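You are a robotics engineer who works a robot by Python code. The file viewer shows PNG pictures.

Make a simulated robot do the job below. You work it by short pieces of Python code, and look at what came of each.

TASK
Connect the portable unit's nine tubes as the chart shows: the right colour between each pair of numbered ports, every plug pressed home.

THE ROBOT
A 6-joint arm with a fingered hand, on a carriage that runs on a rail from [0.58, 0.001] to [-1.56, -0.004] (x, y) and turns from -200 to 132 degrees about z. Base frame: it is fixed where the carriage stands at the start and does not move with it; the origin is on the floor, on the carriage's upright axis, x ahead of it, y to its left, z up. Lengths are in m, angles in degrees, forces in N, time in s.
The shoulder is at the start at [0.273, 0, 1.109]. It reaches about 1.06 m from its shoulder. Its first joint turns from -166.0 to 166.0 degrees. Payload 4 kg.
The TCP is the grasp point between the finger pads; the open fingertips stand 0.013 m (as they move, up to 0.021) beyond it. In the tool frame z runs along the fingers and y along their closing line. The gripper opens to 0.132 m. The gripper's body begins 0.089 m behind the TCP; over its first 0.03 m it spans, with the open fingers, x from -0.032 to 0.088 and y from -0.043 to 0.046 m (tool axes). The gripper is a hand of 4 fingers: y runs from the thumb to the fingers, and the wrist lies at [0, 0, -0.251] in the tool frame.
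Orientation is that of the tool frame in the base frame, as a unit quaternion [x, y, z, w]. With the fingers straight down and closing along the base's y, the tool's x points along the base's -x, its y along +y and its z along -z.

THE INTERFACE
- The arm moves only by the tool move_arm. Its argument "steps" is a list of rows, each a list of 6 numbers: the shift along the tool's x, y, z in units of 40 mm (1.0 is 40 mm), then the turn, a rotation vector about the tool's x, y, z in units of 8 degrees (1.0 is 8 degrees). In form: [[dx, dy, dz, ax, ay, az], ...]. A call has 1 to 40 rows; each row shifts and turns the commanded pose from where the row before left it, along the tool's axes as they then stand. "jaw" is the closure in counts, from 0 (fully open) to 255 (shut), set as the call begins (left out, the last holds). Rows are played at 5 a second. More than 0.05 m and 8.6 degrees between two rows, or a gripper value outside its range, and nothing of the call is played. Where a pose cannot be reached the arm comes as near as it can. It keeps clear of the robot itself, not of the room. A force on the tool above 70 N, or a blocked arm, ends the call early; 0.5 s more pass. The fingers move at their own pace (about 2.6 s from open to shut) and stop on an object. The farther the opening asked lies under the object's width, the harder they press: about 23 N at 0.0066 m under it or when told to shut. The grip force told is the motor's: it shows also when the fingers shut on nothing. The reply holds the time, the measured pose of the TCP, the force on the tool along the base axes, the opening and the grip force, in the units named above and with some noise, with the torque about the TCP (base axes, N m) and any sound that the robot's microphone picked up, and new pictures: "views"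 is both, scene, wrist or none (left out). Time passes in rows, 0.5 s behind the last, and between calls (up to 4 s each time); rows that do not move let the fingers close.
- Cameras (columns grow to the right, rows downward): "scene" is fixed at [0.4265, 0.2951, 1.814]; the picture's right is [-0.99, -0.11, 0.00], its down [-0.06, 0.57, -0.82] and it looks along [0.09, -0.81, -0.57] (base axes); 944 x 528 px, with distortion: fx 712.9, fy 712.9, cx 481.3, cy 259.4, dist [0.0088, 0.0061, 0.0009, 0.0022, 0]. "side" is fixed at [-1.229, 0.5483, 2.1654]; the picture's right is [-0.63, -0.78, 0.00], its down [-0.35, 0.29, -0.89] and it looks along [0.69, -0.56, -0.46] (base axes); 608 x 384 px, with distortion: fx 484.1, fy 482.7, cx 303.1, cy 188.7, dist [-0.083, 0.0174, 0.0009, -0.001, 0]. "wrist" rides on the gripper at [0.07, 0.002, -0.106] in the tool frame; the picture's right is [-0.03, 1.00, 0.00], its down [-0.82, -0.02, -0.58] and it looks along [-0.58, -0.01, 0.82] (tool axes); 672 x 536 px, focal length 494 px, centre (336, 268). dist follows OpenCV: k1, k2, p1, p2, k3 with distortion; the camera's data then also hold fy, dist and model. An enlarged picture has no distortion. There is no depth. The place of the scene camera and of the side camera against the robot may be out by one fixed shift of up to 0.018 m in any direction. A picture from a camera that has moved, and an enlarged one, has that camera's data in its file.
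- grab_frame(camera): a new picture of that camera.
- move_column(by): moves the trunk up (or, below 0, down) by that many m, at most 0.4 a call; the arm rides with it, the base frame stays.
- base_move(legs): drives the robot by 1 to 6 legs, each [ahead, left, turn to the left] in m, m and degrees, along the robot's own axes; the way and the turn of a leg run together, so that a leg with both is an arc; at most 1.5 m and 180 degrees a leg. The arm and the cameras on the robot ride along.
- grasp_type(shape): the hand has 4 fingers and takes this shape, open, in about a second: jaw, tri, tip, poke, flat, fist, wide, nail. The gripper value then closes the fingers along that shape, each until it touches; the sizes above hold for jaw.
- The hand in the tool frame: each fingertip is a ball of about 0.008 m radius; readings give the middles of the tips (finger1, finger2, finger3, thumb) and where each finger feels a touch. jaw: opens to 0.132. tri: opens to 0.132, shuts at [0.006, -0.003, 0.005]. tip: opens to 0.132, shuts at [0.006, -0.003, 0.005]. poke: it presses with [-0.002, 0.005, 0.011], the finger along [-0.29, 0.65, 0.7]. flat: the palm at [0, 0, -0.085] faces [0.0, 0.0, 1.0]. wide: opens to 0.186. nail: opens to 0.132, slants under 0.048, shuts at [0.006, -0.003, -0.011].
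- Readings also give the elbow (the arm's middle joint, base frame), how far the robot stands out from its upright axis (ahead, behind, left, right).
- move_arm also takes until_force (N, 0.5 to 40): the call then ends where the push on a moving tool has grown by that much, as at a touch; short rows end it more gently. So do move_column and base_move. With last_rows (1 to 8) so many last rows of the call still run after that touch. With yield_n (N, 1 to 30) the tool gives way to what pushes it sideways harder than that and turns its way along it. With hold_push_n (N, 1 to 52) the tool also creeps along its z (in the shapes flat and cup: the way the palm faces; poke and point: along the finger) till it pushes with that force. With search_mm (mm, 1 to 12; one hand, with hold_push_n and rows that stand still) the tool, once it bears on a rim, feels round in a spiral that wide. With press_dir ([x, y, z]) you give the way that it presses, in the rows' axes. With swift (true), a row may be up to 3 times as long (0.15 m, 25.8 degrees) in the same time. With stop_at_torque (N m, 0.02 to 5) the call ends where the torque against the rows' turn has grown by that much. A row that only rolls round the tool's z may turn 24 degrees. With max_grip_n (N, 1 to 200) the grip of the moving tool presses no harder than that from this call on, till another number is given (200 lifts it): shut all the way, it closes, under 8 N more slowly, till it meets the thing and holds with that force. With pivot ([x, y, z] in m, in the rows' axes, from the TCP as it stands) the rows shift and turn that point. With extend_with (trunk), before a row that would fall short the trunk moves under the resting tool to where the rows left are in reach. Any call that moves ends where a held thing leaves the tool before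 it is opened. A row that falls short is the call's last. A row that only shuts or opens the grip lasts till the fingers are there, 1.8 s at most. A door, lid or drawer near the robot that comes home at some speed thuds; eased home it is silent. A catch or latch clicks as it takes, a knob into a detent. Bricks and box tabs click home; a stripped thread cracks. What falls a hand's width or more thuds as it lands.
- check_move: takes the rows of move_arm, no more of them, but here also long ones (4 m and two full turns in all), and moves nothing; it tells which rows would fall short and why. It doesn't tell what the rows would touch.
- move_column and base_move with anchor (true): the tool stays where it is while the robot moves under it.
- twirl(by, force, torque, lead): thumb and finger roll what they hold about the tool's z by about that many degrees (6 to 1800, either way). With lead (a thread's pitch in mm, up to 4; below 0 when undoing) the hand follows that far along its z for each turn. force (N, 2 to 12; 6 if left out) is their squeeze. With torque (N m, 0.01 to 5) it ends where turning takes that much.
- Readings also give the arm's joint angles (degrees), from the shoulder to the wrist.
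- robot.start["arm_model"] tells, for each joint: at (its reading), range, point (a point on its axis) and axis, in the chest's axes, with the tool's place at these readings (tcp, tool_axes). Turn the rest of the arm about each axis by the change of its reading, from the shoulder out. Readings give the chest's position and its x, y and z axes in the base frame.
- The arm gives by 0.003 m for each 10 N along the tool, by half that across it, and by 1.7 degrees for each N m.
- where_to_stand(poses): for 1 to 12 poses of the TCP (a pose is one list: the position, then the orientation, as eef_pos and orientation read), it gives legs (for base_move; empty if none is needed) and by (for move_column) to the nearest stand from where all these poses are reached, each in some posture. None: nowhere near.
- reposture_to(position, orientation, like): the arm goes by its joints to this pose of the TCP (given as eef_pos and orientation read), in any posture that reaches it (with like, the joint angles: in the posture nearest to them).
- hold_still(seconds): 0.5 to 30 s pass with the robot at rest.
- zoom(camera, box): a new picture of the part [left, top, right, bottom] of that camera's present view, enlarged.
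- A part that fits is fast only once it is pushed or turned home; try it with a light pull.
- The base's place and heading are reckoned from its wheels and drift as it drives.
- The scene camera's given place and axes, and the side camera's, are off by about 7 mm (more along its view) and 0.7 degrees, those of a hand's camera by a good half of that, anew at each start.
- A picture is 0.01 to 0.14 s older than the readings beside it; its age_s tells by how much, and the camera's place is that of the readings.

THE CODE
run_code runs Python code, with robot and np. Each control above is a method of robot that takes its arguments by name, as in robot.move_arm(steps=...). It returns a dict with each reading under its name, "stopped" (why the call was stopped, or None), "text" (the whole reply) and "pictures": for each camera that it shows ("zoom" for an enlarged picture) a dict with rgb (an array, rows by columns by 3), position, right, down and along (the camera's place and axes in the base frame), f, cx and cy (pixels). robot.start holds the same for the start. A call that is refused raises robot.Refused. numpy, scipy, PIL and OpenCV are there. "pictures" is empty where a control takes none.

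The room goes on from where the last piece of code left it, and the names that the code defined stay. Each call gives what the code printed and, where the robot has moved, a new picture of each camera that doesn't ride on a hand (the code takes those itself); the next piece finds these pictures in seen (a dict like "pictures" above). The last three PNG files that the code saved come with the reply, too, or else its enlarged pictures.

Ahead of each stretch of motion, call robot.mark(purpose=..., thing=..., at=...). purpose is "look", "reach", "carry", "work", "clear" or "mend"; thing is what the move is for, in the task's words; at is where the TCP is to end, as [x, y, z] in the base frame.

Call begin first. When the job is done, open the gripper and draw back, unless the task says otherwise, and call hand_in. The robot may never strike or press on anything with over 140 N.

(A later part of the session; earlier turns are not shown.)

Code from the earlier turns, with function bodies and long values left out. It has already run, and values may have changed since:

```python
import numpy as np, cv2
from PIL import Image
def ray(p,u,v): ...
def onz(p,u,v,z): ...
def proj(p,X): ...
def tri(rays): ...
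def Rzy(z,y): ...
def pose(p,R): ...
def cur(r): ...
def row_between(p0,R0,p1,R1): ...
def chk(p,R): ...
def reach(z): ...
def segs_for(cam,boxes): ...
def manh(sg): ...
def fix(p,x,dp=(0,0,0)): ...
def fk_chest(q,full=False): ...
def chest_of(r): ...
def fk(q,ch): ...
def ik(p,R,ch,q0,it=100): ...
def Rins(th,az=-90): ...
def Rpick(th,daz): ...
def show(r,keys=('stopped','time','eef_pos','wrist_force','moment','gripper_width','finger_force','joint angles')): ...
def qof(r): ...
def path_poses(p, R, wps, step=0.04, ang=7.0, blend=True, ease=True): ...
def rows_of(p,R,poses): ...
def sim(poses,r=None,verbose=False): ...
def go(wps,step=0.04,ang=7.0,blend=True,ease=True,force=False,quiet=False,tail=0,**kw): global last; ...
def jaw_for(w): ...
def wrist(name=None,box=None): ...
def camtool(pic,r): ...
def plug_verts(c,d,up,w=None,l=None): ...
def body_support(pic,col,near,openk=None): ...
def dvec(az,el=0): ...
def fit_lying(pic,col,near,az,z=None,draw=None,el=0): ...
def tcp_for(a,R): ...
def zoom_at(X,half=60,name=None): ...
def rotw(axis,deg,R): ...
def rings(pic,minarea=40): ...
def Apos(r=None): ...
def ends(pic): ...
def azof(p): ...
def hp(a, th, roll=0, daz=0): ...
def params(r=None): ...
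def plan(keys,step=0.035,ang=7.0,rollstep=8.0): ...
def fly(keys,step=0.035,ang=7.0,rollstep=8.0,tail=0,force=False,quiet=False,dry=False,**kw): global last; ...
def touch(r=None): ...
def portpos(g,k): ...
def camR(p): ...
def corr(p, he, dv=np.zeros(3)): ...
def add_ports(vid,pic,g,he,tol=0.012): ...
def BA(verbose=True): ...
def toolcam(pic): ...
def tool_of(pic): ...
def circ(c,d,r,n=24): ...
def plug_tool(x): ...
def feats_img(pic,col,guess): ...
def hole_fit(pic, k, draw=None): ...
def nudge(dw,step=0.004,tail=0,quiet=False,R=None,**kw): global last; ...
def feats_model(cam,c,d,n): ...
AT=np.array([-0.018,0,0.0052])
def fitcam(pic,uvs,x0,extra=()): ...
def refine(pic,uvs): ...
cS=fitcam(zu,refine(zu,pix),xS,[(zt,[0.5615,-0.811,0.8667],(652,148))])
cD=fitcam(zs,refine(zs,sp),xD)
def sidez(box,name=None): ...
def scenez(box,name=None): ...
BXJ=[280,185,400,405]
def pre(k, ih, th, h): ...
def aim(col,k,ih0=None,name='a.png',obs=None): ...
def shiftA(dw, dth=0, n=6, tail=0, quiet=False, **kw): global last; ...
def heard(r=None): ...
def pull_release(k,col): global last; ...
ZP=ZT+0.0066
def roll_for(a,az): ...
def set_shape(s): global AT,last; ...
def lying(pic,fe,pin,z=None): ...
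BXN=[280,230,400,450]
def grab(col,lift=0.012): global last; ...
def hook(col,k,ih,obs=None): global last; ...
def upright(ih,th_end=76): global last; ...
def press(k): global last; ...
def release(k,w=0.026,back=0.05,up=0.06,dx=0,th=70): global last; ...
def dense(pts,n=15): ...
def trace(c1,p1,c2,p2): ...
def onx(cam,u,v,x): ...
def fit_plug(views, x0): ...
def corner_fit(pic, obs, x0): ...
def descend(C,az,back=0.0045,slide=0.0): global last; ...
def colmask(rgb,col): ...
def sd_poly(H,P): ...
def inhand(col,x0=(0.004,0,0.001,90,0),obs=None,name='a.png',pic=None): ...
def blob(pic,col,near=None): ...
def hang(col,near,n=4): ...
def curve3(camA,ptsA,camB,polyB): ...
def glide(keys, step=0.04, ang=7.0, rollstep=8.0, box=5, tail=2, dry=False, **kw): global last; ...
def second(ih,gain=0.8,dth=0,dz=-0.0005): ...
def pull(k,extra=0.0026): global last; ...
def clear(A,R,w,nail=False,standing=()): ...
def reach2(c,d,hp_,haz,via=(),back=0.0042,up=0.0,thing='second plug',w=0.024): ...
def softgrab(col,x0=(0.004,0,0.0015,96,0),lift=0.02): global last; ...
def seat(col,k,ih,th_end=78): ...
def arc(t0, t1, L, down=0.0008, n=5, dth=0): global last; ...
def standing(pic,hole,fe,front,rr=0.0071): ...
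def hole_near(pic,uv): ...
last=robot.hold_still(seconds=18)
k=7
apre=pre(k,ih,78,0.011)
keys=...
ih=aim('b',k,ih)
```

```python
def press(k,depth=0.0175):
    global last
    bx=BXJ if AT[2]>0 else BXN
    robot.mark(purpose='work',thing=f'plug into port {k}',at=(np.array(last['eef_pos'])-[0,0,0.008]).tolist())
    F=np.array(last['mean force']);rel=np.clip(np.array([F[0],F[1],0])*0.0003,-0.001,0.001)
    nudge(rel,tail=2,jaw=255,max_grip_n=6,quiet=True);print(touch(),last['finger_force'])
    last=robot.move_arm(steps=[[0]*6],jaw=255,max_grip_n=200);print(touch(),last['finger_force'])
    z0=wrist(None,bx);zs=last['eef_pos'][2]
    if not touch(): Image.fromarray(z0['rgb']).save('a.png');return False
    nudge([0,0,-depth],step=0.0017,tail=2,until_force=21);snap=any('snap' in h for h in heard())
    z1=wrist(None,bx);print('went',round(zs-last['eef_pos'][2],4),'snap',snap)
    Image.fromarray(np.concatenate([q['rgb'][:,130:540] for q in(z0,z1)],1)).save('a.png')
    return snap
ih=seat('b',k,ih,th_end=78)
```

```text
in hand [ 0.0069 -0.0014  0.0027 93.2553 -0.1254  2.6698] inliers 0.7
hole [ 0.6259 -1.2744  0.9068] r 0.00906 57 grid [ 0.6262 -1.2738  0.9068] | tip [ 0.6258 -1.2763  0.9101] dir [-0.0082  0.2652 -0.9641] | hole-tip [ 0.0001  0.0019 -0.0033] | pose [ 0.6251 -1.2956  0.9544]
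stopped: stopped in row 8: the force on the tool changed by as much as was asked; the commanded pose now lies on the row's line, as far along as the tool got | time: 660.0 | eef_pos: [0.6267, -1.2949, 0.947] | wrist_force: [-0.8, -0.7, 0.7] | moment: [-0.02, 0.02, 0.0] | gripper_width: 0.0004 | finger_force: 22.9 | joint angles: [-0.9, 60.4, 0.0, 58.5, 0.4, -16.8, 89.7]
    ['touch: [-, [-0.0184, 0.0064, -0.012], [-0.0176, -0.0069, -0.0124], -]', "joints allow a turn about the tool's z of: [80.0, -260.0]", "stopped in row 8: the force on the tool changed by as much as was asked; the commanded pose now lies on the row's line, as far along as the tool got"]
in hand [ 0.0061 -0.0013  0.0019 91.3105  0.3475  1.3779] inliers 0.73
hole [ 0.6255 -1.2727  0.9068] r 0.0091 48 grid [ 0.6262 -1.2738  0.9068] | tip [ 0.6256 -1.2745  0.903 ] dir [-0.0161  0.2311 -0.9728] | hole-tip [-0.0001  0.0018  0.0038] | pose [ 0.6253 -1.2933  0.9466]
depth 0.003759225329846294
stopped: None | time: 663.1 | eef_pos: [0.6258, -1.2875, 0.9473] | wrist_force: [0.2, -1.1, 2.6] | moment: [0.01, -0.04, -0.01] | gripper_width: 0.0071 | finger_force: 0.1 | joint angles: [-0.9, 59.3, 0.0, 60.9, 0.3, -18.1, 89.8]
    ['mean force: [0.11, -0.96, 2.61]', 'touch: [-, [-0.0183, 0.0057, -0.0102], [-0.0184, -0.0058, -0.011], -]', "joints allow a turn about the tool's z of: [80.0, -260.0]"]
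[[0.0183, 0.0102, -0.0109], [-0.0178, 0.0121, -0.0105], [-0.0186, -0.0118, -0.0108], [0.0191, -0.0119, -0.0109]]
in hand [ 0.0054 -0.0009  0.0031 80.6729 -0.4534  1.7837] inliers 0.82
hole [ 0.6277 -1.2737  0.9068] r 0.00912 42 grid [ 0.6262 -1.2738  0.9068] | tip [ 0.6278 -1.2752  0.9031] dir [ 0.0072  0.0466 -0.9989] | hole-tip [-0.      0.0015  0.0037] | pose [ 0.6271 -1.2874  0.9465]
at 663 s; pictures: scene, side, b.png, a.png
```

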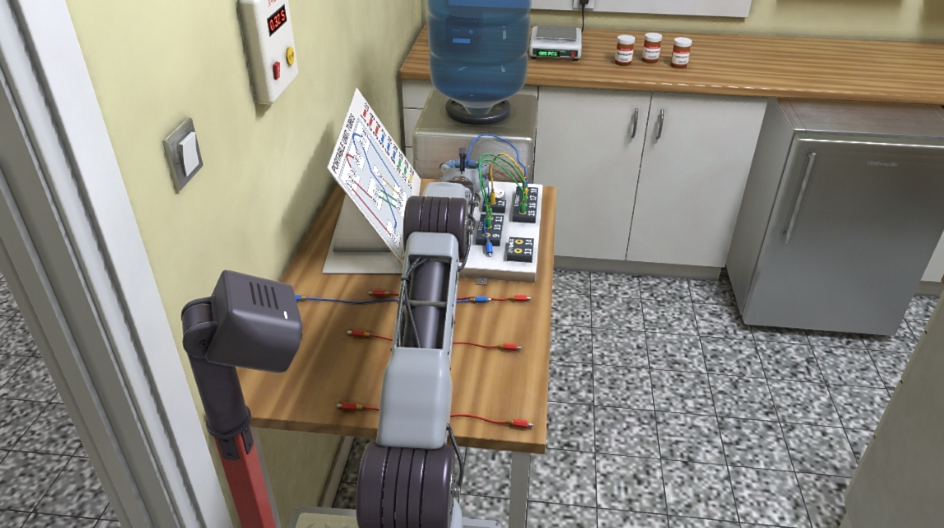

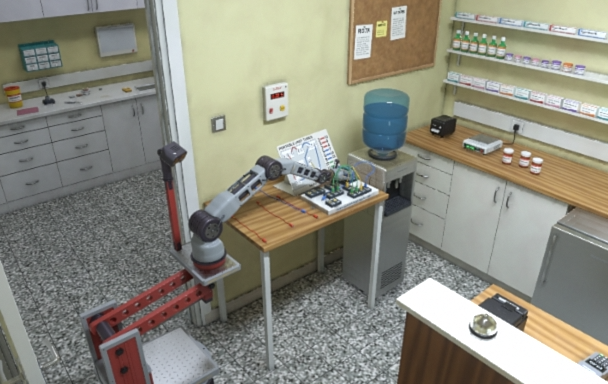

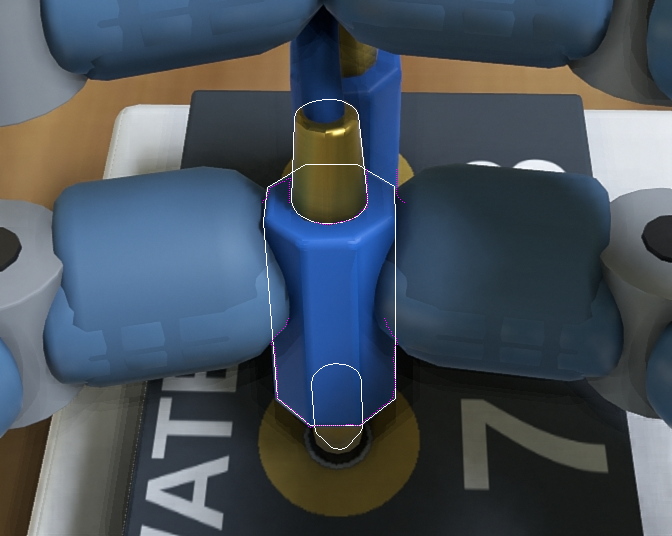

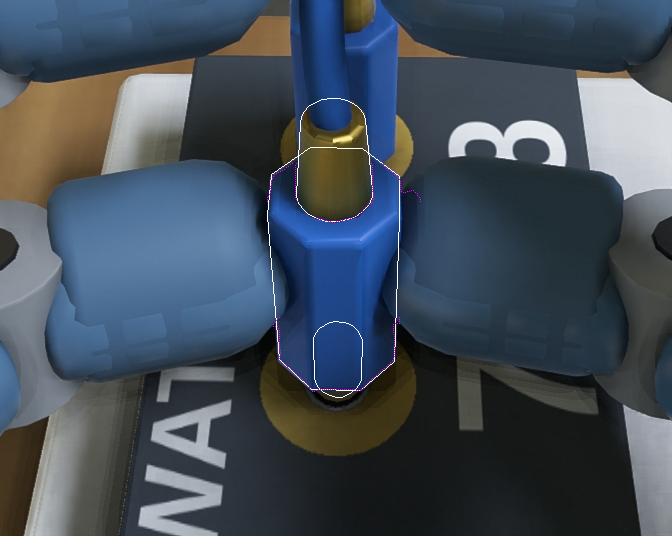

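```python
last['mean force']=[0,1.5,0]
ok=press(k)
if ok: ok=pull(k,extra=0.002);pz=wrist('b.png',BXN)
```

```text
['touch: [-, [-0.0178, 0.0073, -0.0101], [-0.0192, -0.0056, -0.0117], -]'] 5.9
['touch: [-, [-0.0185, 0.0067, -0.011], [-0.0193, -0.0061, -0.0112], -]'] 23.1
stopped: None | time: 668.1 | eef_pos: [0.6271, -1.2869, 0.9387] | wrist_force: [0.6, -1.5, 14.0] | moment: [0.1, -0.02, 0.0] | gripper_width: 0.0 | finger_force: 23.2 | joint angles: [-0.9, 59.9, 0.0, 61.4, 0.4, -19.6, 89.7]
    ['mean force: [0.15, -1.87, 14.27]', 'touch: [-, [-0.0181, 0.0075, -0.0113], [-0.0185, -0.0059, -0.0112], -]', "joints allow a turn about the tool's z of: [80.0, -260.0]", 'heard: snap']
went 0.0087 snap True
pull 0.0 rose 0.0012 [] None
at 670 s; pictures: scene, side, a.png, b.png
```

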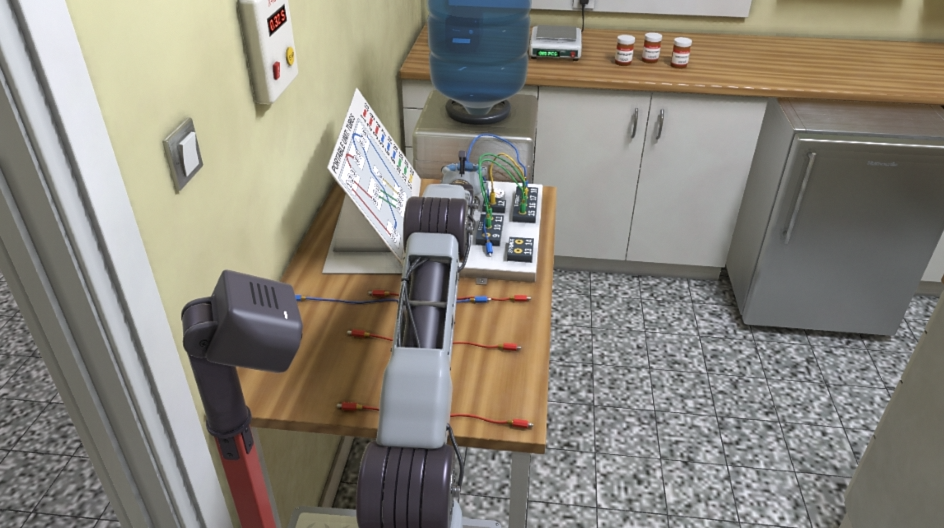

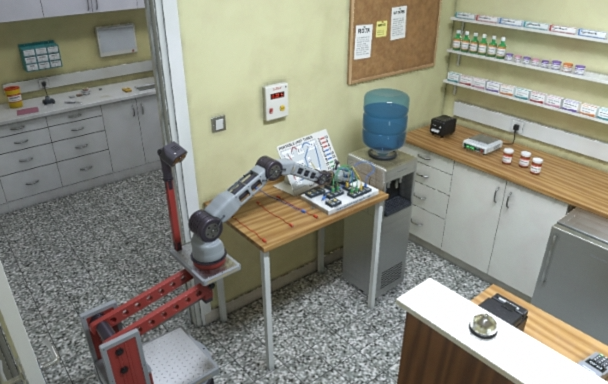

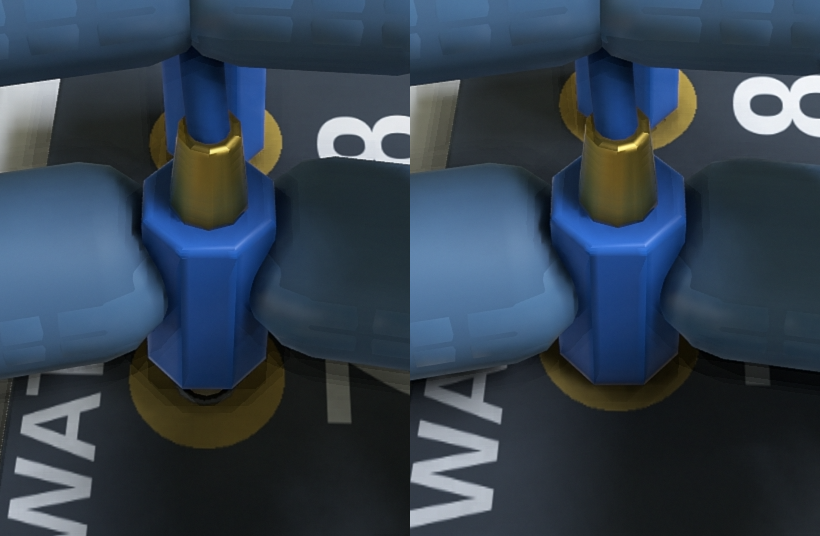

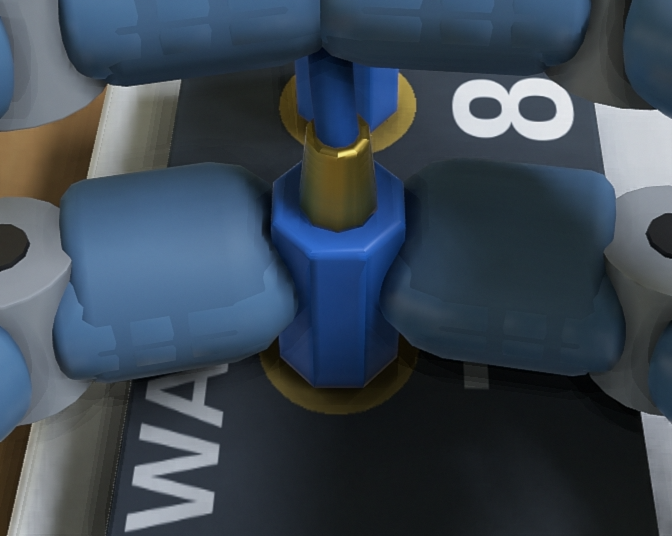

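```python
robot.mark(purpose='clear',thing='blue plug in port 7',at=hp([0.66,-1.03,1.04],48)[0].tolist())
nudge([0,0,-0.002],jaw=jaw_for(0.03),tail=2,quiet=True);a=Apos();f=dvec(azof(a))
fly([(a-f*0.028+[0,0,0.008],77,0),(a-f*0.08+[0.02,0,0.04],70,0),([0.66,-1.03,1.04],48,-10)],step=0.028,tail=1)
s3=sidez([305,155,385,215],'c.png');p=wrist('a.png');sc=scenez([280,270,560,440],'b.png')
```

```text
stopped: None | time: 674.3 | eef_pos: [0.6651, -1.0486, 1.0467] | wrist_force: [-0.1, 0.1, -0.1] | moment: [-0.01, 0.01, -0.03] | gripper_width: 0.0316 | finger_force: 0.1 | joint angles: [-4.8, 22.5, 0.0, 94.2, -0.4, 15.5, 80.5]
    ["joints allow a turn about the tool's z of: [90.0, -250.0]"]
at 674 s; pictures: scene, side, c.png, a.png, b.png
```

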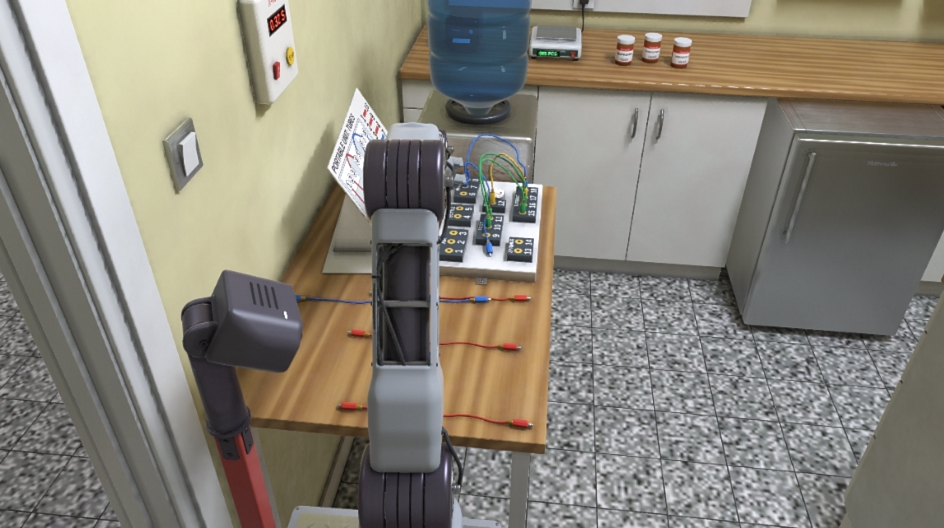

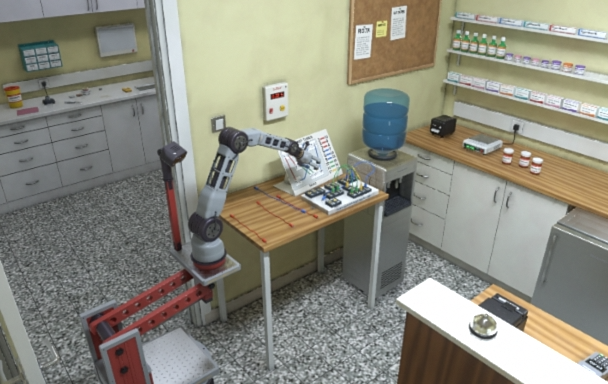

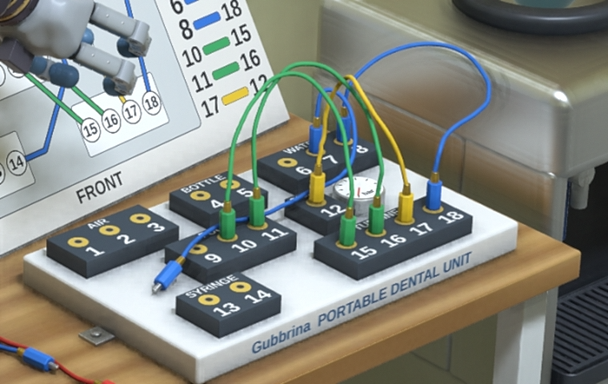

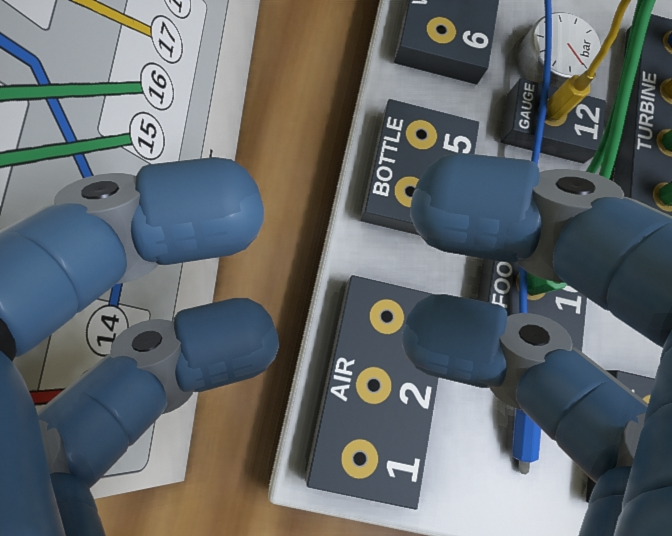

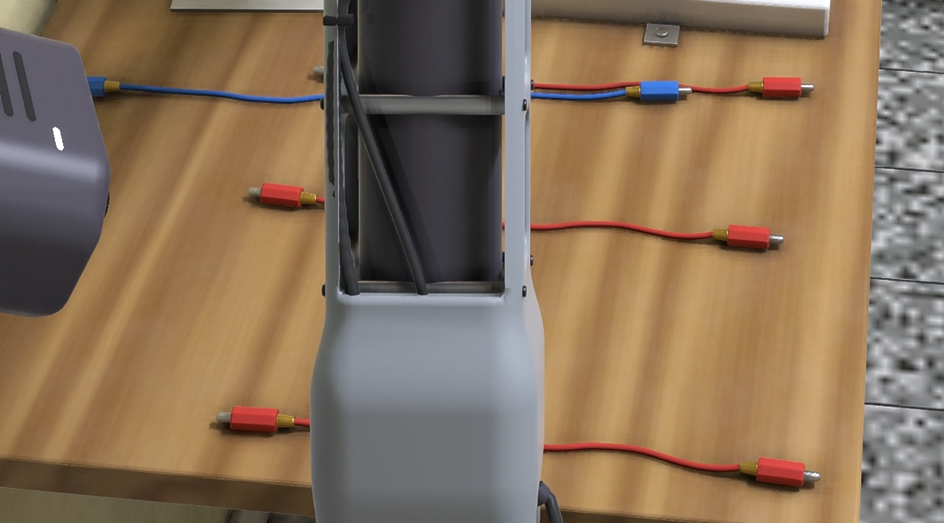

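```python
fe=onz(sc,120,87,ZP);print(fe)
C=np.array([0.935,-0.832,ZP]);az=0
rl=roll_for(C,az)-360;print(rl)
Apre=C+[-0.006,0,0.055]
keys=[([0.69,-0.89,1.05],25,-60),([0.80,-0.79,1.03],8,-150),(Apre+[-0.02,0.01,0.035],0,rl+14),(Apre,0,rl)]
fly(keys,dry=True)
robot.mark(purpose='reach',thing='blue tube, first plug',at=(Apre+[-0.018,0,-0.0105]).tolist())
fly(keys,step=0.04,tail=2,jaw=jaw_for(0.016))
p=wrist('a.png')
```

```text
[ 0.9079 -0.8303  0.8663]
-237.19908418610123
34 []
[[  -5.   22.   94.    0.   18.   77.]
 [  -8.   16.   98.    0.   34.   52.]
 [ -11.   12.  100.    0.   44.   25.]
 [ -15.    9.  103.    0.   50.   -3.]
 [ -20.    8.  105.    0.   54.  -31.]
 [ -24.   10.  103.    0.   58.  -60.]
 [ -27.   16.   98.    0.   62.  -89.]
 [ -29.   24.   91.    0.   64. -118.]
 [ -30.   32.   86.   -0.   62. -145.]] [ -31.   33.   85.   -0.   62. -147.]
stopped: None | time: 681.6 | eef_pos: [0.912, -0.8337, 0.9087] | wrist_force: [-0.5, 0.5, 0.1] | moment: [-0.02, -0.01, 0.03] | gripper_width: 0.0155 | finger_force: 0.2 | joint angles: [-30.8, 33.1, 0.0, 85.4, -0.3, 61.4, -147.0]
    ['mean force: [-0.55, -0.04, 0.16]', "joints allow a turn about the tool's z of: [320.0, -20.0]"]
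at 682 s; pictures: scene, side, a.png
```

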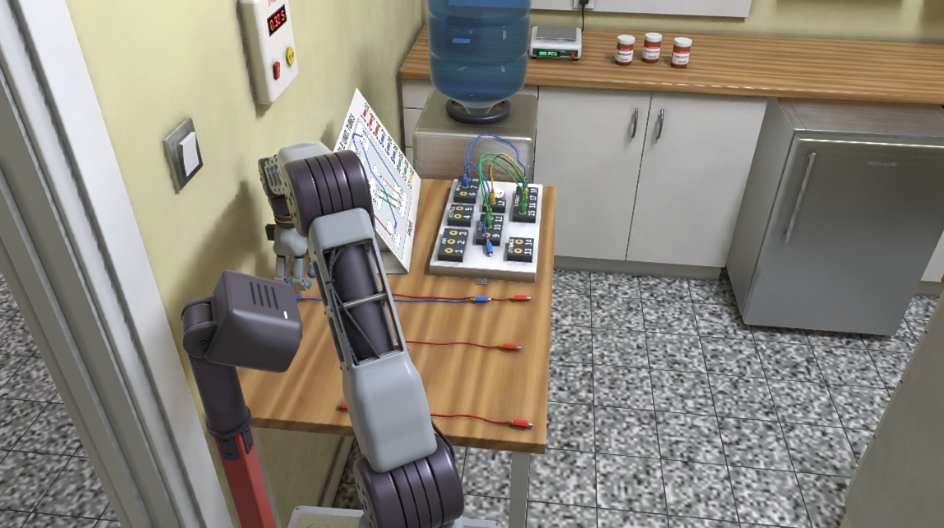

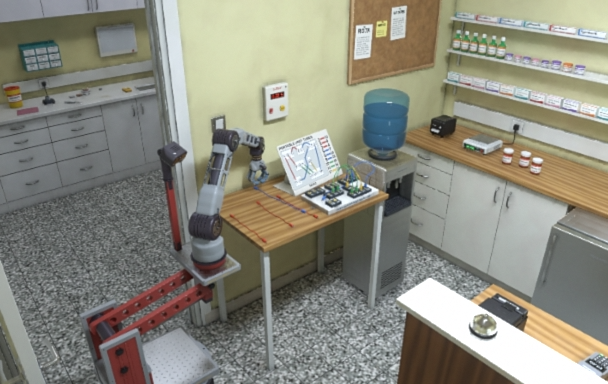

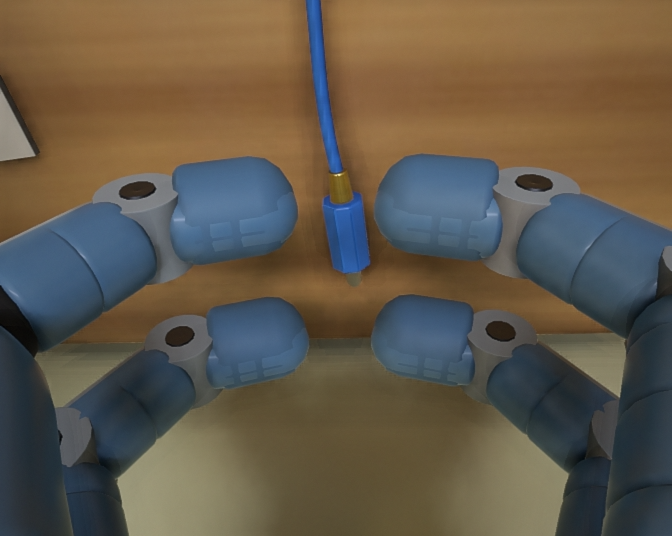

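```python
_params=params
def params(r=None):
    x=_params(r);q7=(r or last)['joint angles'][-1];x[4]+=360*np.round((q7-90-x[4])/360);return x
print(params())
C,az=lying(p,(338,174),(354,281))
descend(C,az,back=0.0048)
pz=wrist('b.png',BXN)
d=np.array([np.cos(np.radians(az)),np.sin(np.radians(az)),0]);e=C-Apos();print('ahead',e@d,'side',np.cross(d,e)[2])
if Apos()[2]<0.869 and 0.0025<e@d<0.0075:
    robot.mark(purpose='carry',thing='blue tube',at=(np.array(last['eef_pos'])+[0,0,0.012]).tolist())
    grab('b');ih=inhand('b',x0=(0.005,0,0.001,90,0))
```

```text
[   0.93     -0.8338    0.9192    0.2281 -237.2167]
plug [ 0.933  -0.8304  0.8663] az 6.1 len 0.0423 (0.043)
err [ 0.0007 -0.0007 -0.0016]
stopped: stopped in row 6: the force on the tool changed by as much as was asked; the commanded pose now lies on the row's line, as far along as the tool got | time: 684.8 | eef_pos: [0.9105, -0.8326, 0.8576] | wrist_force: [-0.1, 0.0, 2.0] | moment: [-0.03, 0.0, 0.02] | gripper_width: 0.0159 | finger_force: 0.1 | joint angles: [-30.5, 36.3, 0.0, 88.5, 0.3, 55.3, -153.8]
    ['touch: [[0.0188, 0.0161, -0.0027], [-0.0177, 0.0161, -0.0028], [-0.0185, -0.0161, -0.0032], [0.02, -0.0163, -0.0029]]', "joints allow a turn about the tool's z of: [320.0, -10.0]", "stopped in row 6: the force on the tool changed by as much as was asked; the commanded pose now lies on the row's line, as far along as the tool got"]
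[ 0.9284 -0.8308  0.8681]
ahead 0.004649439039756064 side -7.734487882322472e-05
stopped: None | time: 686.5 | eef_pos: [0.9105, -0.8324, 0.8577] | wrist_force: [-0.1, 0.2, 0.9] | moment: [-0.02, 0.03, -0.01] | gripper_width: 0.002 | finger_force: 23.1 | joint angles: [-30.6, 36.3, 0.0, 88.4, 0.2, 55.4, -153.8]
    ['mean force: [0.13, 0.42, 3.17]', 'touch: [[0.0181, 0.0055, -0.0034], [-0.0189, 0.0056, -0.0115], [-0.0179, -0.007, -0.0114], -]', "joints allow a turn about the tool's z of: [320.0, -10.0]"]
stopped: None | time: 687.6 | eef_pos: [0.9112, -0.832, 0.8682] | wrist_force: [0.1, 1.1, 0.2] | moment: [-0.03, 0.0, 0.03] | gripper_width: 0.0017 | finger_force: 23.5 | joint angles: [-30.5, 35.5, 0.0, 88.0, 0.3, 56.6, -153.8]
    ['mean force: [0.25, 0.24, -0.22]', 'touch: [-, [-0.0181, 0.006, -0.0126], [-0.0181, -0.0065, -0.0121], -]', "joints allow a turn about the tool's z of: [320.0, -10.0]"]
[[0.0188, 0.0053, -0.0114], [-0.018, 0.0105, -0.0121], [-0.0182, -0.0122, -0.0121], [0.0185, -0.007, -0.0109]] [ 0.9291 -0.8302  0.8787]
in hand [ 0.0045 -0.0014  0.0014 92.0202  0.0171  0.8162] inliers 0.86
at 688 s; pictures: scene, side, b.png, a.png
```

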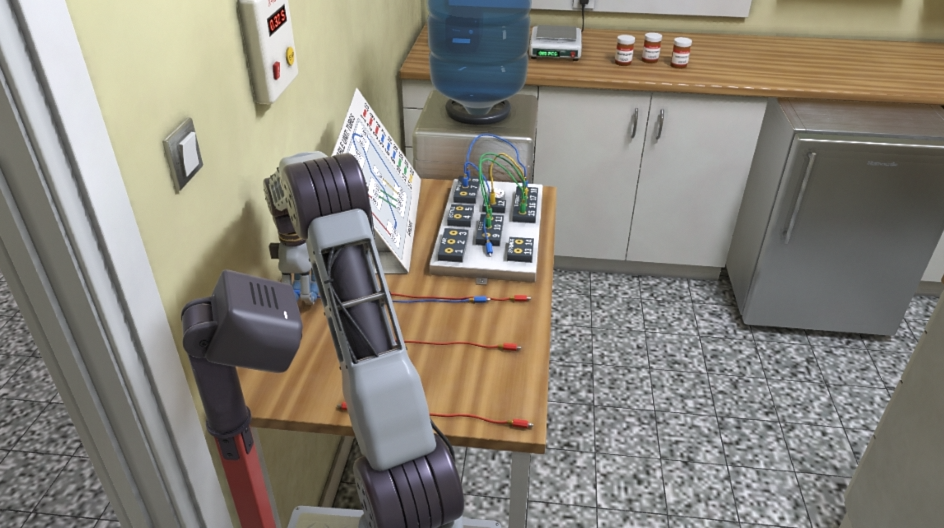

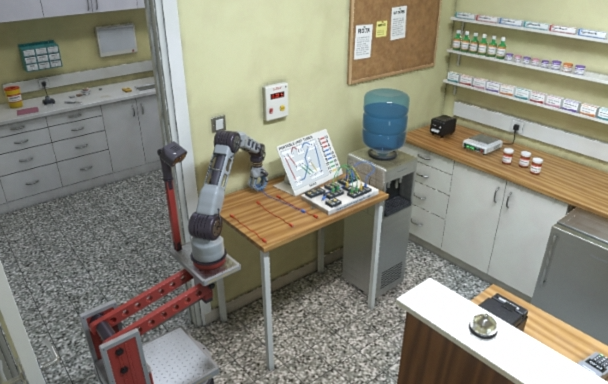

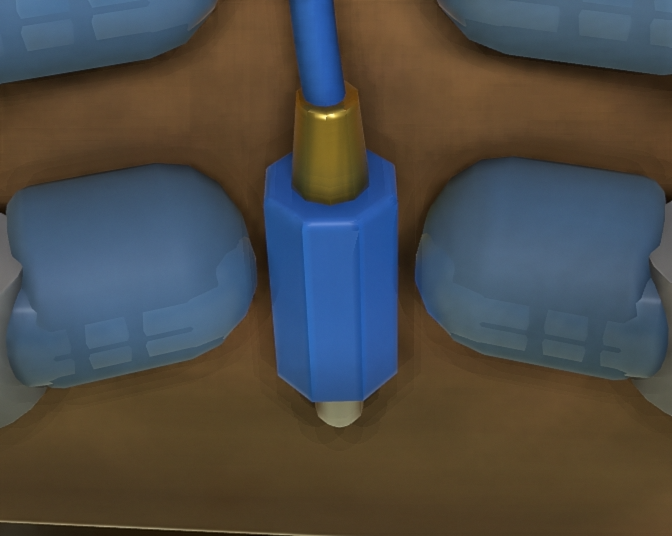

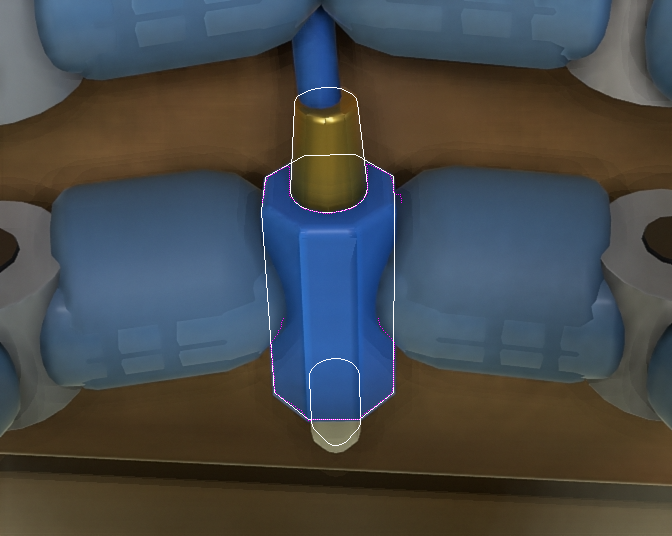

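```python
keys=[([0.885,-0.83,1.0],0,-232),([0.77,-0.835,1.13],0,-205),([0.63,-0.85,1.215],5,-165),([0.545,-0.82,1.25],16,-120),([0.505,-0.755,1.245],30,-85)]
glide(keys,step=0.036,dry=True)
robot.mark(purpose='carry',thing='blue tube to port 14',at=hp(*keys[-1])[0].tolist())
glide(keys,step=0.036,jaw=255)
last=robot.hold_still(seconds=12)
s3=sidez([240,120,370,250],'c.png');sc=scenez([400,240,560,380],'a.png')
```

```text
36 []
[[   0.928   -0.83     0.884   -0.135 -243.239  -30.489   35.24    87.592    0.189   57.302 -153.406]
 [   0.92    -0.83     0.911   -0.095 -241.107  -29.951   33.014   87.115    0.061   59.964 -151.16 ]
 [   0.904   -0.83     0.957   -0.038 -236.761  -28.724   29.317   85.965   -0.      64.756 -146.762]
 [   0.88    -0.83     1.005   -0.006 -230.874  -26.863   25.574   84.512   -0.      69.92  -140.875]
 [   0.849   -0.831    1.049    0.    -223.653  -24.333   22.16    82.951   -0.      74.889 -133.654]
 [   0.812   -0.833    1.09     0.    -215.123  -21.145   19.211   81.133   -0.      79.655 -125.124]
 [   0.772   -0.835    1.126    0.139 -205.481  -17.517   16.911   79.021    0.      83.929 -115.482]
 [   0.73    -0.839    1.158    0.817 -194.621  -13.495   15.156   76.771    0.      87.256 -104.622]
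 [   0.686   -0.845    1.185    2.242 -182.661   -9.282   13.84    74.547    0.      89.371  -92.661]
 [   0.647   -0.848    1.206    4.143 -170.37    -5.524   12.792   72.845    0.      90.22   -80.371]
 [   0.615   -0.848    1.222    6.315 -158.34    -2.578   11.52    72.316    0.      89.849  -68.34 ]
 [   0.59    -0.843    1.234    8.822 -146.596   -0.265    9.653   73.174    0.      88.351  -56.596]
 [   0.569   -0.834    1.244   11.746 -134.979    1.739    7.192   75.272    0.001   85.789  -44.98 ]
 [   0.551   -0.823    1.248   15.025 -123.534    3.531    4.262   78.586    0.001   82.128  -33.535]
 [   0.535   -0.809    1.25    18.716 -112.294    5.201    0.715   83.134    0.001   77.436  -22.295]
 [   0.521   -0.79     1.249   22.909 -101.255    6.826   -3.615   88.78     0.002   71.927  -11.257]
 [   0.511   -0.77     1.247   27.074  -91.465    8.287   -8.089   94.471    0.002   66.544   -1.468]
 [   0.506   -0.758    1.245   29.5    -86.072    9.116  -10.714   97.737    0.002   63.477    3.926]]
stopped: None | time: 696.5 | eef_pos: [0.5201, -0.7644, 1.2371] | wrist_force: [-0.3, 0.1, 0.0] | moment: [0.02, 0.02, -0.01] | gripper_width: 0.0011 | finger_force: 22.7 | joint angles: [9.6, -11.3, 0.0, 98.4, 0.3, 62.9, 4.6]
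    ['mean force: [0.04, -0.16, -0.23]', 'touch: [-, [-0.0176, 0.006, -0.0115], [-0.0189, -0.007, -0.0122], -]', "joints allow a turn about the tool's z of: [160.0, -170.0]"]
at 710 s; pictures: scene, side, c.png, a.png
```

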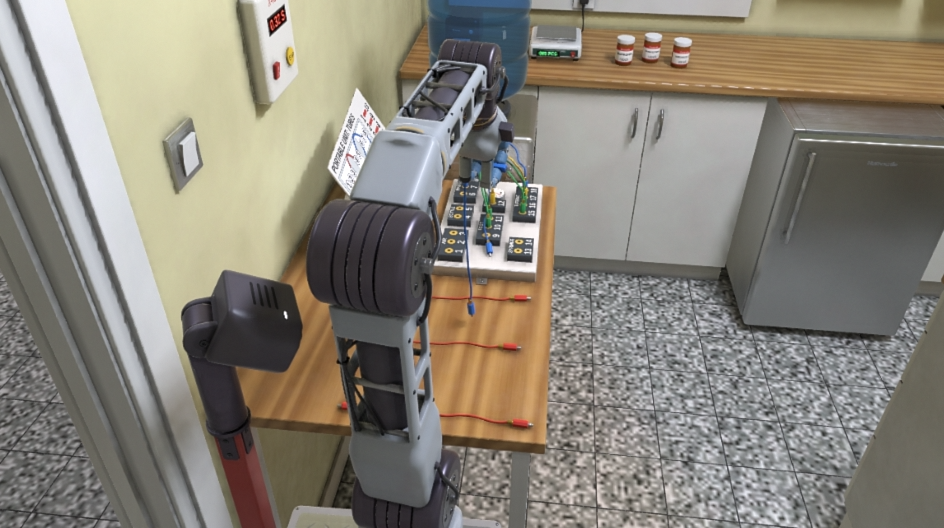

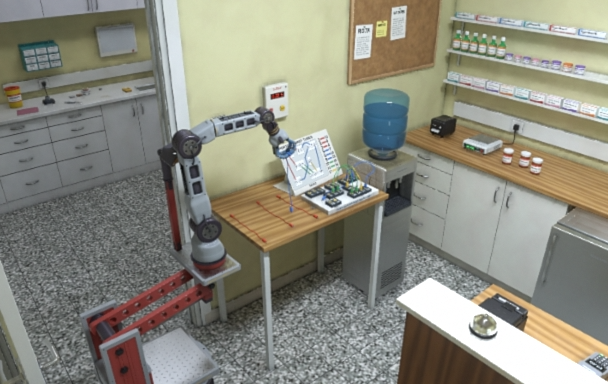

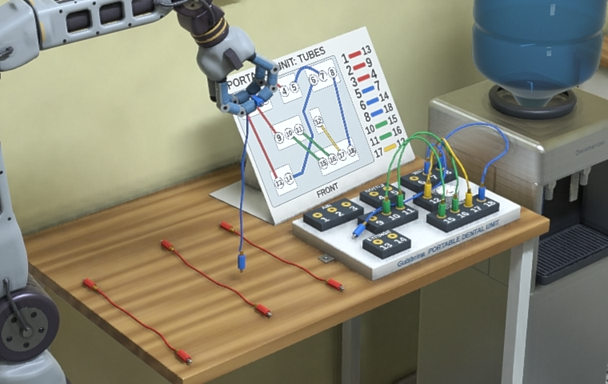

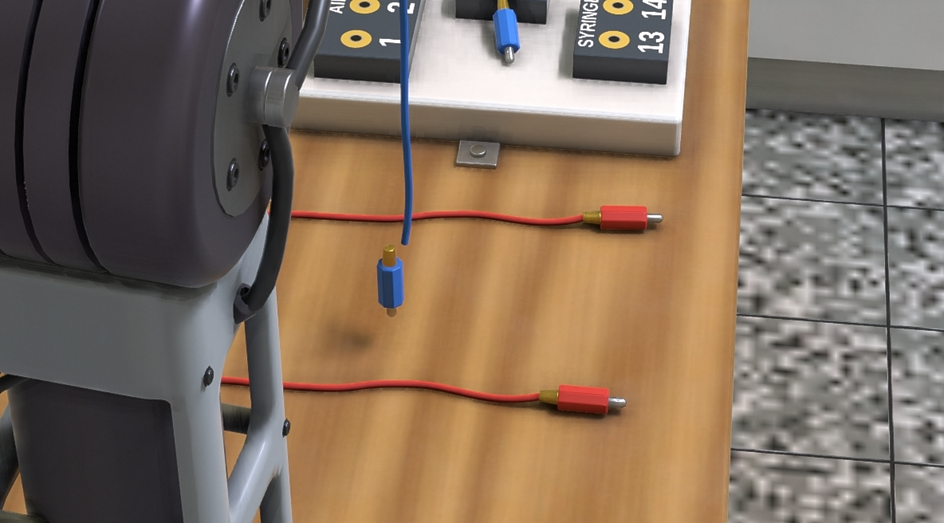

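```python
def hang(col,near,n=4):
    R1=[];R2=[];u,v=proj(s3full,near)[0];U,V=proj(scfull,near)[0]
    for i in range(n):
        s_=sidez([int(u-25),int(v-25),int(u+25),int(v+25)],'c.png');b=blob(s_,col,near)
        if b is not None: R1.append(b)
        c_=scenez([int(U-50),int(V-50),int(U+50),int(V+50)],'a.png');b=blob(c_,col,near)
        if b is not None: R2.append(b)
    print(np.round(R1).tolist(),np.round(R2).tolist())
    X=tri([ray(s_,*np.mean(R1,0)),ray(c_,*np.mean(R2,0))]);print(X,X[0]-Apos());return X[0]
s3full=fix(seen['side'],cD[3:],cD[:3]);scfull=fix(seen['scene'],cS[3:],cS[:3])
print([onz(sc,*q,0.862).round(3) for q in [(300,213),(400,218),(480,213),(550,223),(290,386),(400,383),(480,393)]])
X=hang('b',np.array([0.57,-0.78,0.90]),n=5)
```

```text
[array([ 0.642, -0.873,  0.862]), array([ 0.585, -0.875,  0.862]), array([ 0.54 , -0.886,  0.862]), array([ 0.5  , -0.881,  0.862]), array([ 0.623, -0.729,  0.862]), array([ 0.566, -0.738,  0.862]), array([ 0.524, -0.735,  0.862])]
[[341.0, 200.0], [337.0, 200.0], [332.0, 199.0], [325.0, 199.0], [329.0, 199.0]] [[436.0, 287.0], [438.0, 288.0], [442.0, 286.0], [447.0, 287.0], [447.0, 285.0]]
(array([ 0.5868, -0.8094,  0.8736]), [0.0079, 0.0079]) [ 0.0837 -0.0536 -0.3716]
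at 720 s; pictures: c.png, a.png
```

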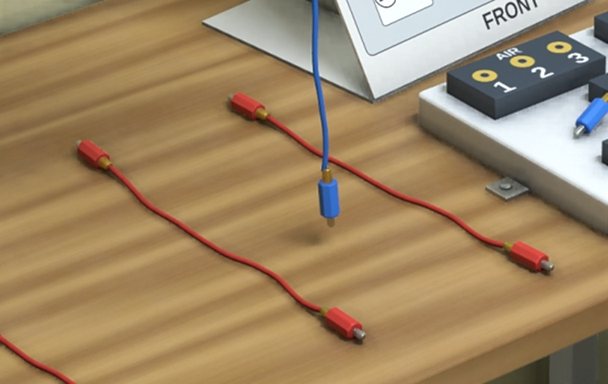

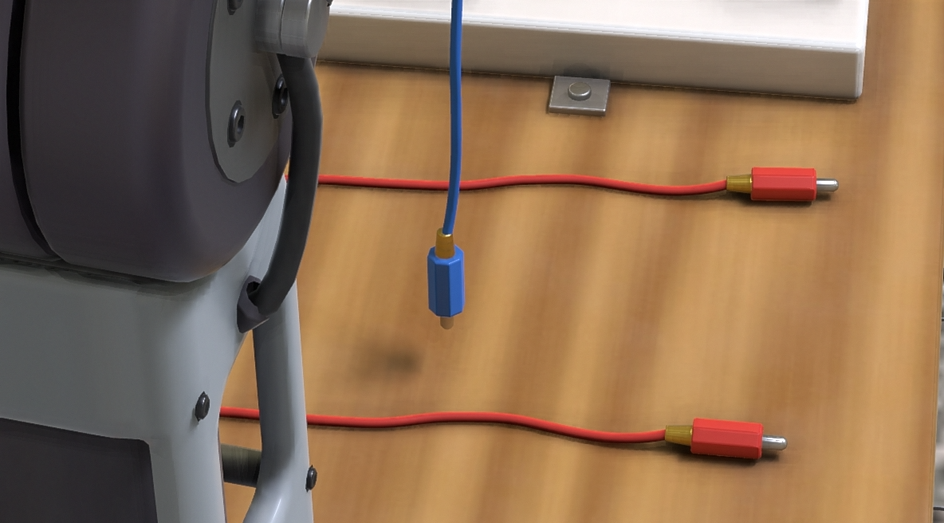

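```python
u,v=proj(s3full,np.array([0.57,-0.78,0.90]))[0];U,V=proj(scfull,np.array([0.57,-0.78,0.90]))[0]
s_=sidez([int(u-25),int(v-25),int(u+25),int(v+25)]);c_=scenez([int(U-50),int(V-50),int(U+50),int(V+50)])
for z in (0.895,0.905,0.915): print(z,onz(c_,442,286,z).round(4),onz(s_,333,199.5,z).round(4))
print(blob(s_,'b',np.array([0.57,-0.78,0.90])),blob(c_,'b',np.array([0.57,-0.78,0.90])))
print('red plug check',onz(c_,783,184,ZP),onz(s_,529,256,ZP),onz(c_,727,439,ZP),onz(s_,343,323,ZP))
```

```text
0.895 [ 0.5817 -0.7724  0.895 ] [ 0.5657 -0.7983  0.895 ]
0.905 [ 0.5799 -0.7606  0.905 ] [ 0.5515 -0.7876  0.905 ]
0.915 [ 0.5782 -0.7489  0.915 ] [ 0.5374 -0.7769  0.915 ]
[294.015  202.2561] [484.6743 269.0492]
red plug check [ 0.4586 -0.886   0.8663] [ 0.4572 -0.8856  0.8663] [ 0.4696 -0.732   0.8663] [ 0.4683 -0.7313  0.8663]
at 725 s; pictures: 1053_zoom.png, 1054_zoom.png
```

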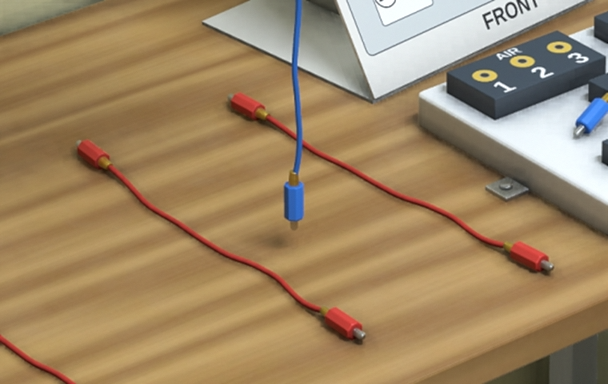

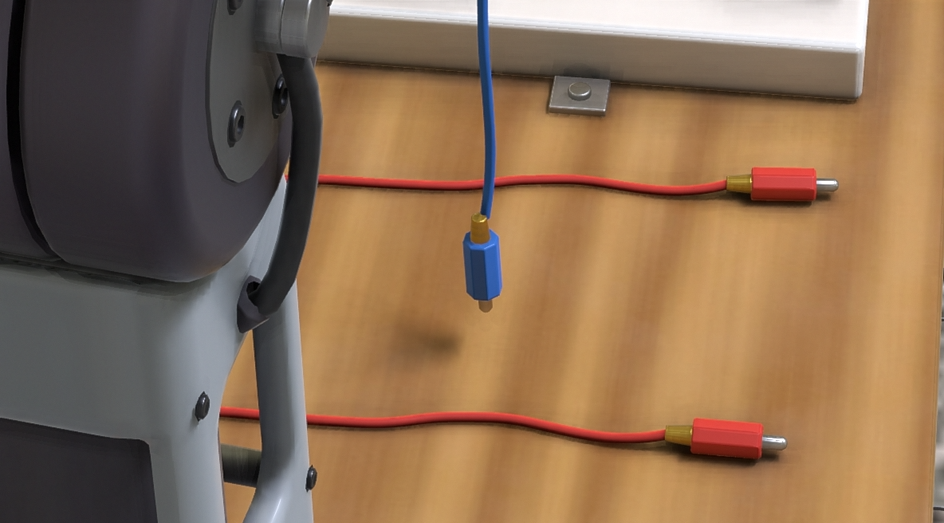

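```python
ih=inhand('b',x0=ih['x'],name='b.png')
k=14;TH=min(91,ih['x'][3]);apre=pre(k,ih,TH,0.012);print(apre,TH)
keys=[([0.495,-0.82,1.195],45,-84),([0.48,-0.91,1.12],64,-62),([0.474,-0.985,1.035],80,-26),([0.474,-1.025,0.972],TH-1,-3),(apre,TH,0)]
fly([([0.503,-0.761,1.217],31,-85)]+keys,dry=True)
pp,R=hp(apre-[0,0,0.023],TH);print(sim([(pp,R)]))
```

```text
in hand [ 0.0046 -0.0015  0.0014 93.779   0.2892  0.5441] inliers 0.76
[ 0.4725 -1.0398  0.9458] 91
18 []
[[ 10. -11. 101.   0.  60.   4.]
 [  9. -10. 109.   0.  40.   6.]
 [ 10.  -6. 115.   0.  18.  11.]
 [ 10.  -0. 119.   0.  -1.  24.]
 [ 10.   6. 121.  -0. -16.  37.]
 [ 10.  13. 122.  -0. -29.  51.]
 [ 10.  20. 121.  -0. -42.  65.]
 [ 10.  28. 120.  -0. -56.  80.]
 [ 10.  36. 117.  -0. -64.  89.]] [ 10.  38. 116.  -0. -65.  90.]
(array([[ 10.257 ,  41.0054, 115.5474, 179.9981,  67.5535, -89.9994]]), [(0, 0.0, [10.0, 41.0, 116.0, 180.0, 68.0, -90.0])])
at 729 s; pictures: b.png
```

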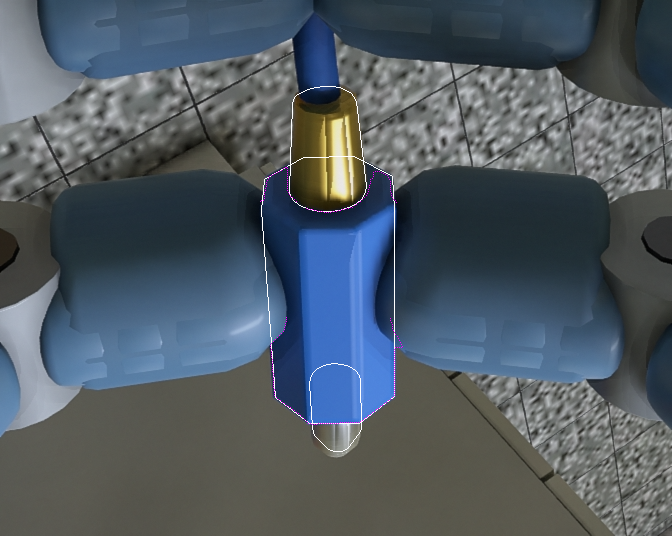

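```python
import inspect
from PIL import Image
s=robot.zoom(camera='scene',box=[280,130,700,470])['pictures']['zoom'];Image.fromarray(s['rgb']).save('a.png')
s2=robot.zoom(camera='side',box=[270,110,420,230])['pictures']['zoom'];Image.fromarray(s2['rgb']).save('b.png')
print(s['rgb'].shape,s2['rgb'].shape, params(), last['joint angles'])
```

```text
(523, 944, 3) (384, 608, 3) [  0.5031  -0.7557   1.2452  29.917  -85.2192] [9.5, -11.2, 0.0, 98.3, 0.3, 63.0, 4.6]
at 735 s; pictures: a.png, b.png
```

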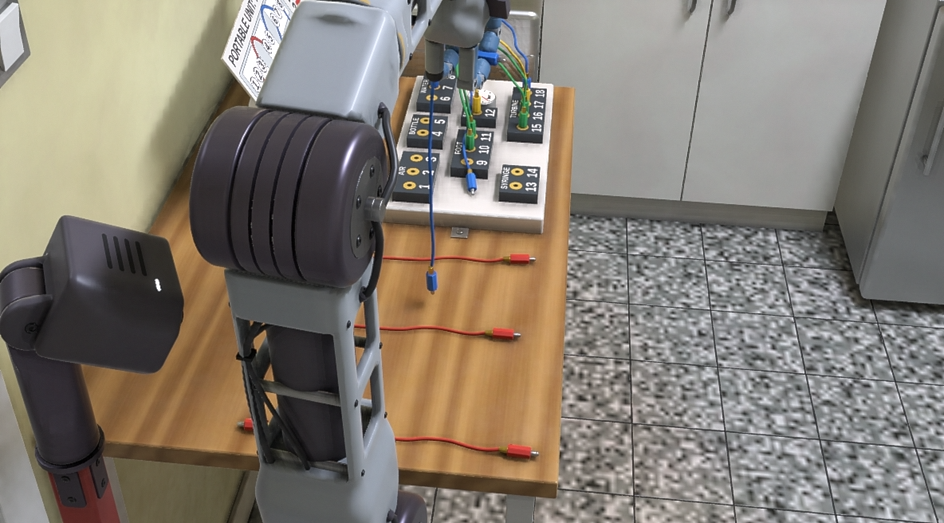

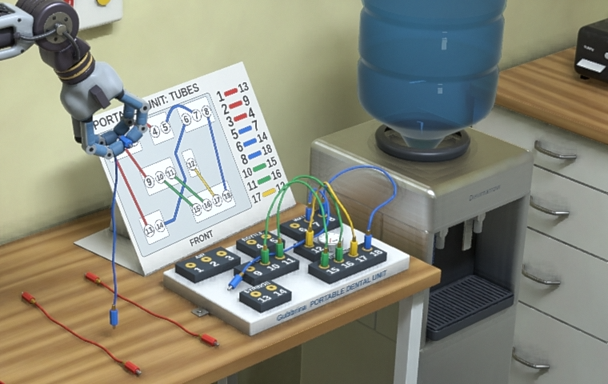

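```python
k=14
robot.mark(purpose='carry',thing='blue tube, first plug to port 14',at=hp(apre,91)[0].tolist())
fly([([0.503,-0.761,1.217],31,-85)],step=0.008,quiet=True)
fly(keys,step=0.022,tail=2,jaw=255)
ih=aim('b',k,ih)
sidez([270,110,420,230],'b.png');scenez([400,170,620,400],'c.png')
```

```text
stopped: None | time: 741.2 | eef_pos: [0.4738, -1.0512, 0.9669] | wrist_force: [0.9, -0.9, -0.8] | moment: [0.03, 0.02, -0.02] | gripper_width: 0.001 | finger_force: 22.8 | joint angles: [10.1, 38.1, 0.0, 115.8, -0.2, -65.2, 90.1]
    ['mean force: [-0.28, -0.8, -0.42]', 'touch: [-, [-0.0177, 0.0061, -0.0117], [-0.0183, -0.0069, -0.0113], -]', "joints allow a turn about the tool's z of: [80.0, -260.0]"]
in hand [ 0.0051 -0.0014  0.0025 94.8586 -0.1865  2.2649] inliers 0.73
hole [ 0.4726 -1.0423  0.9068] r 0.00921 70 grid [ 0.4738 -1.04    0.9068] | tip [ 0.4749 -1.0416  0.9214] dir [ 0.0128  0.0626 -0.998 ] | hole-tip [-0.0023 -0.0008 -0.0146] | pose [ 0.472  -1.0507  0.9672]
at 746 s; pictures: scene, side, a.png, b.png, c.png
```

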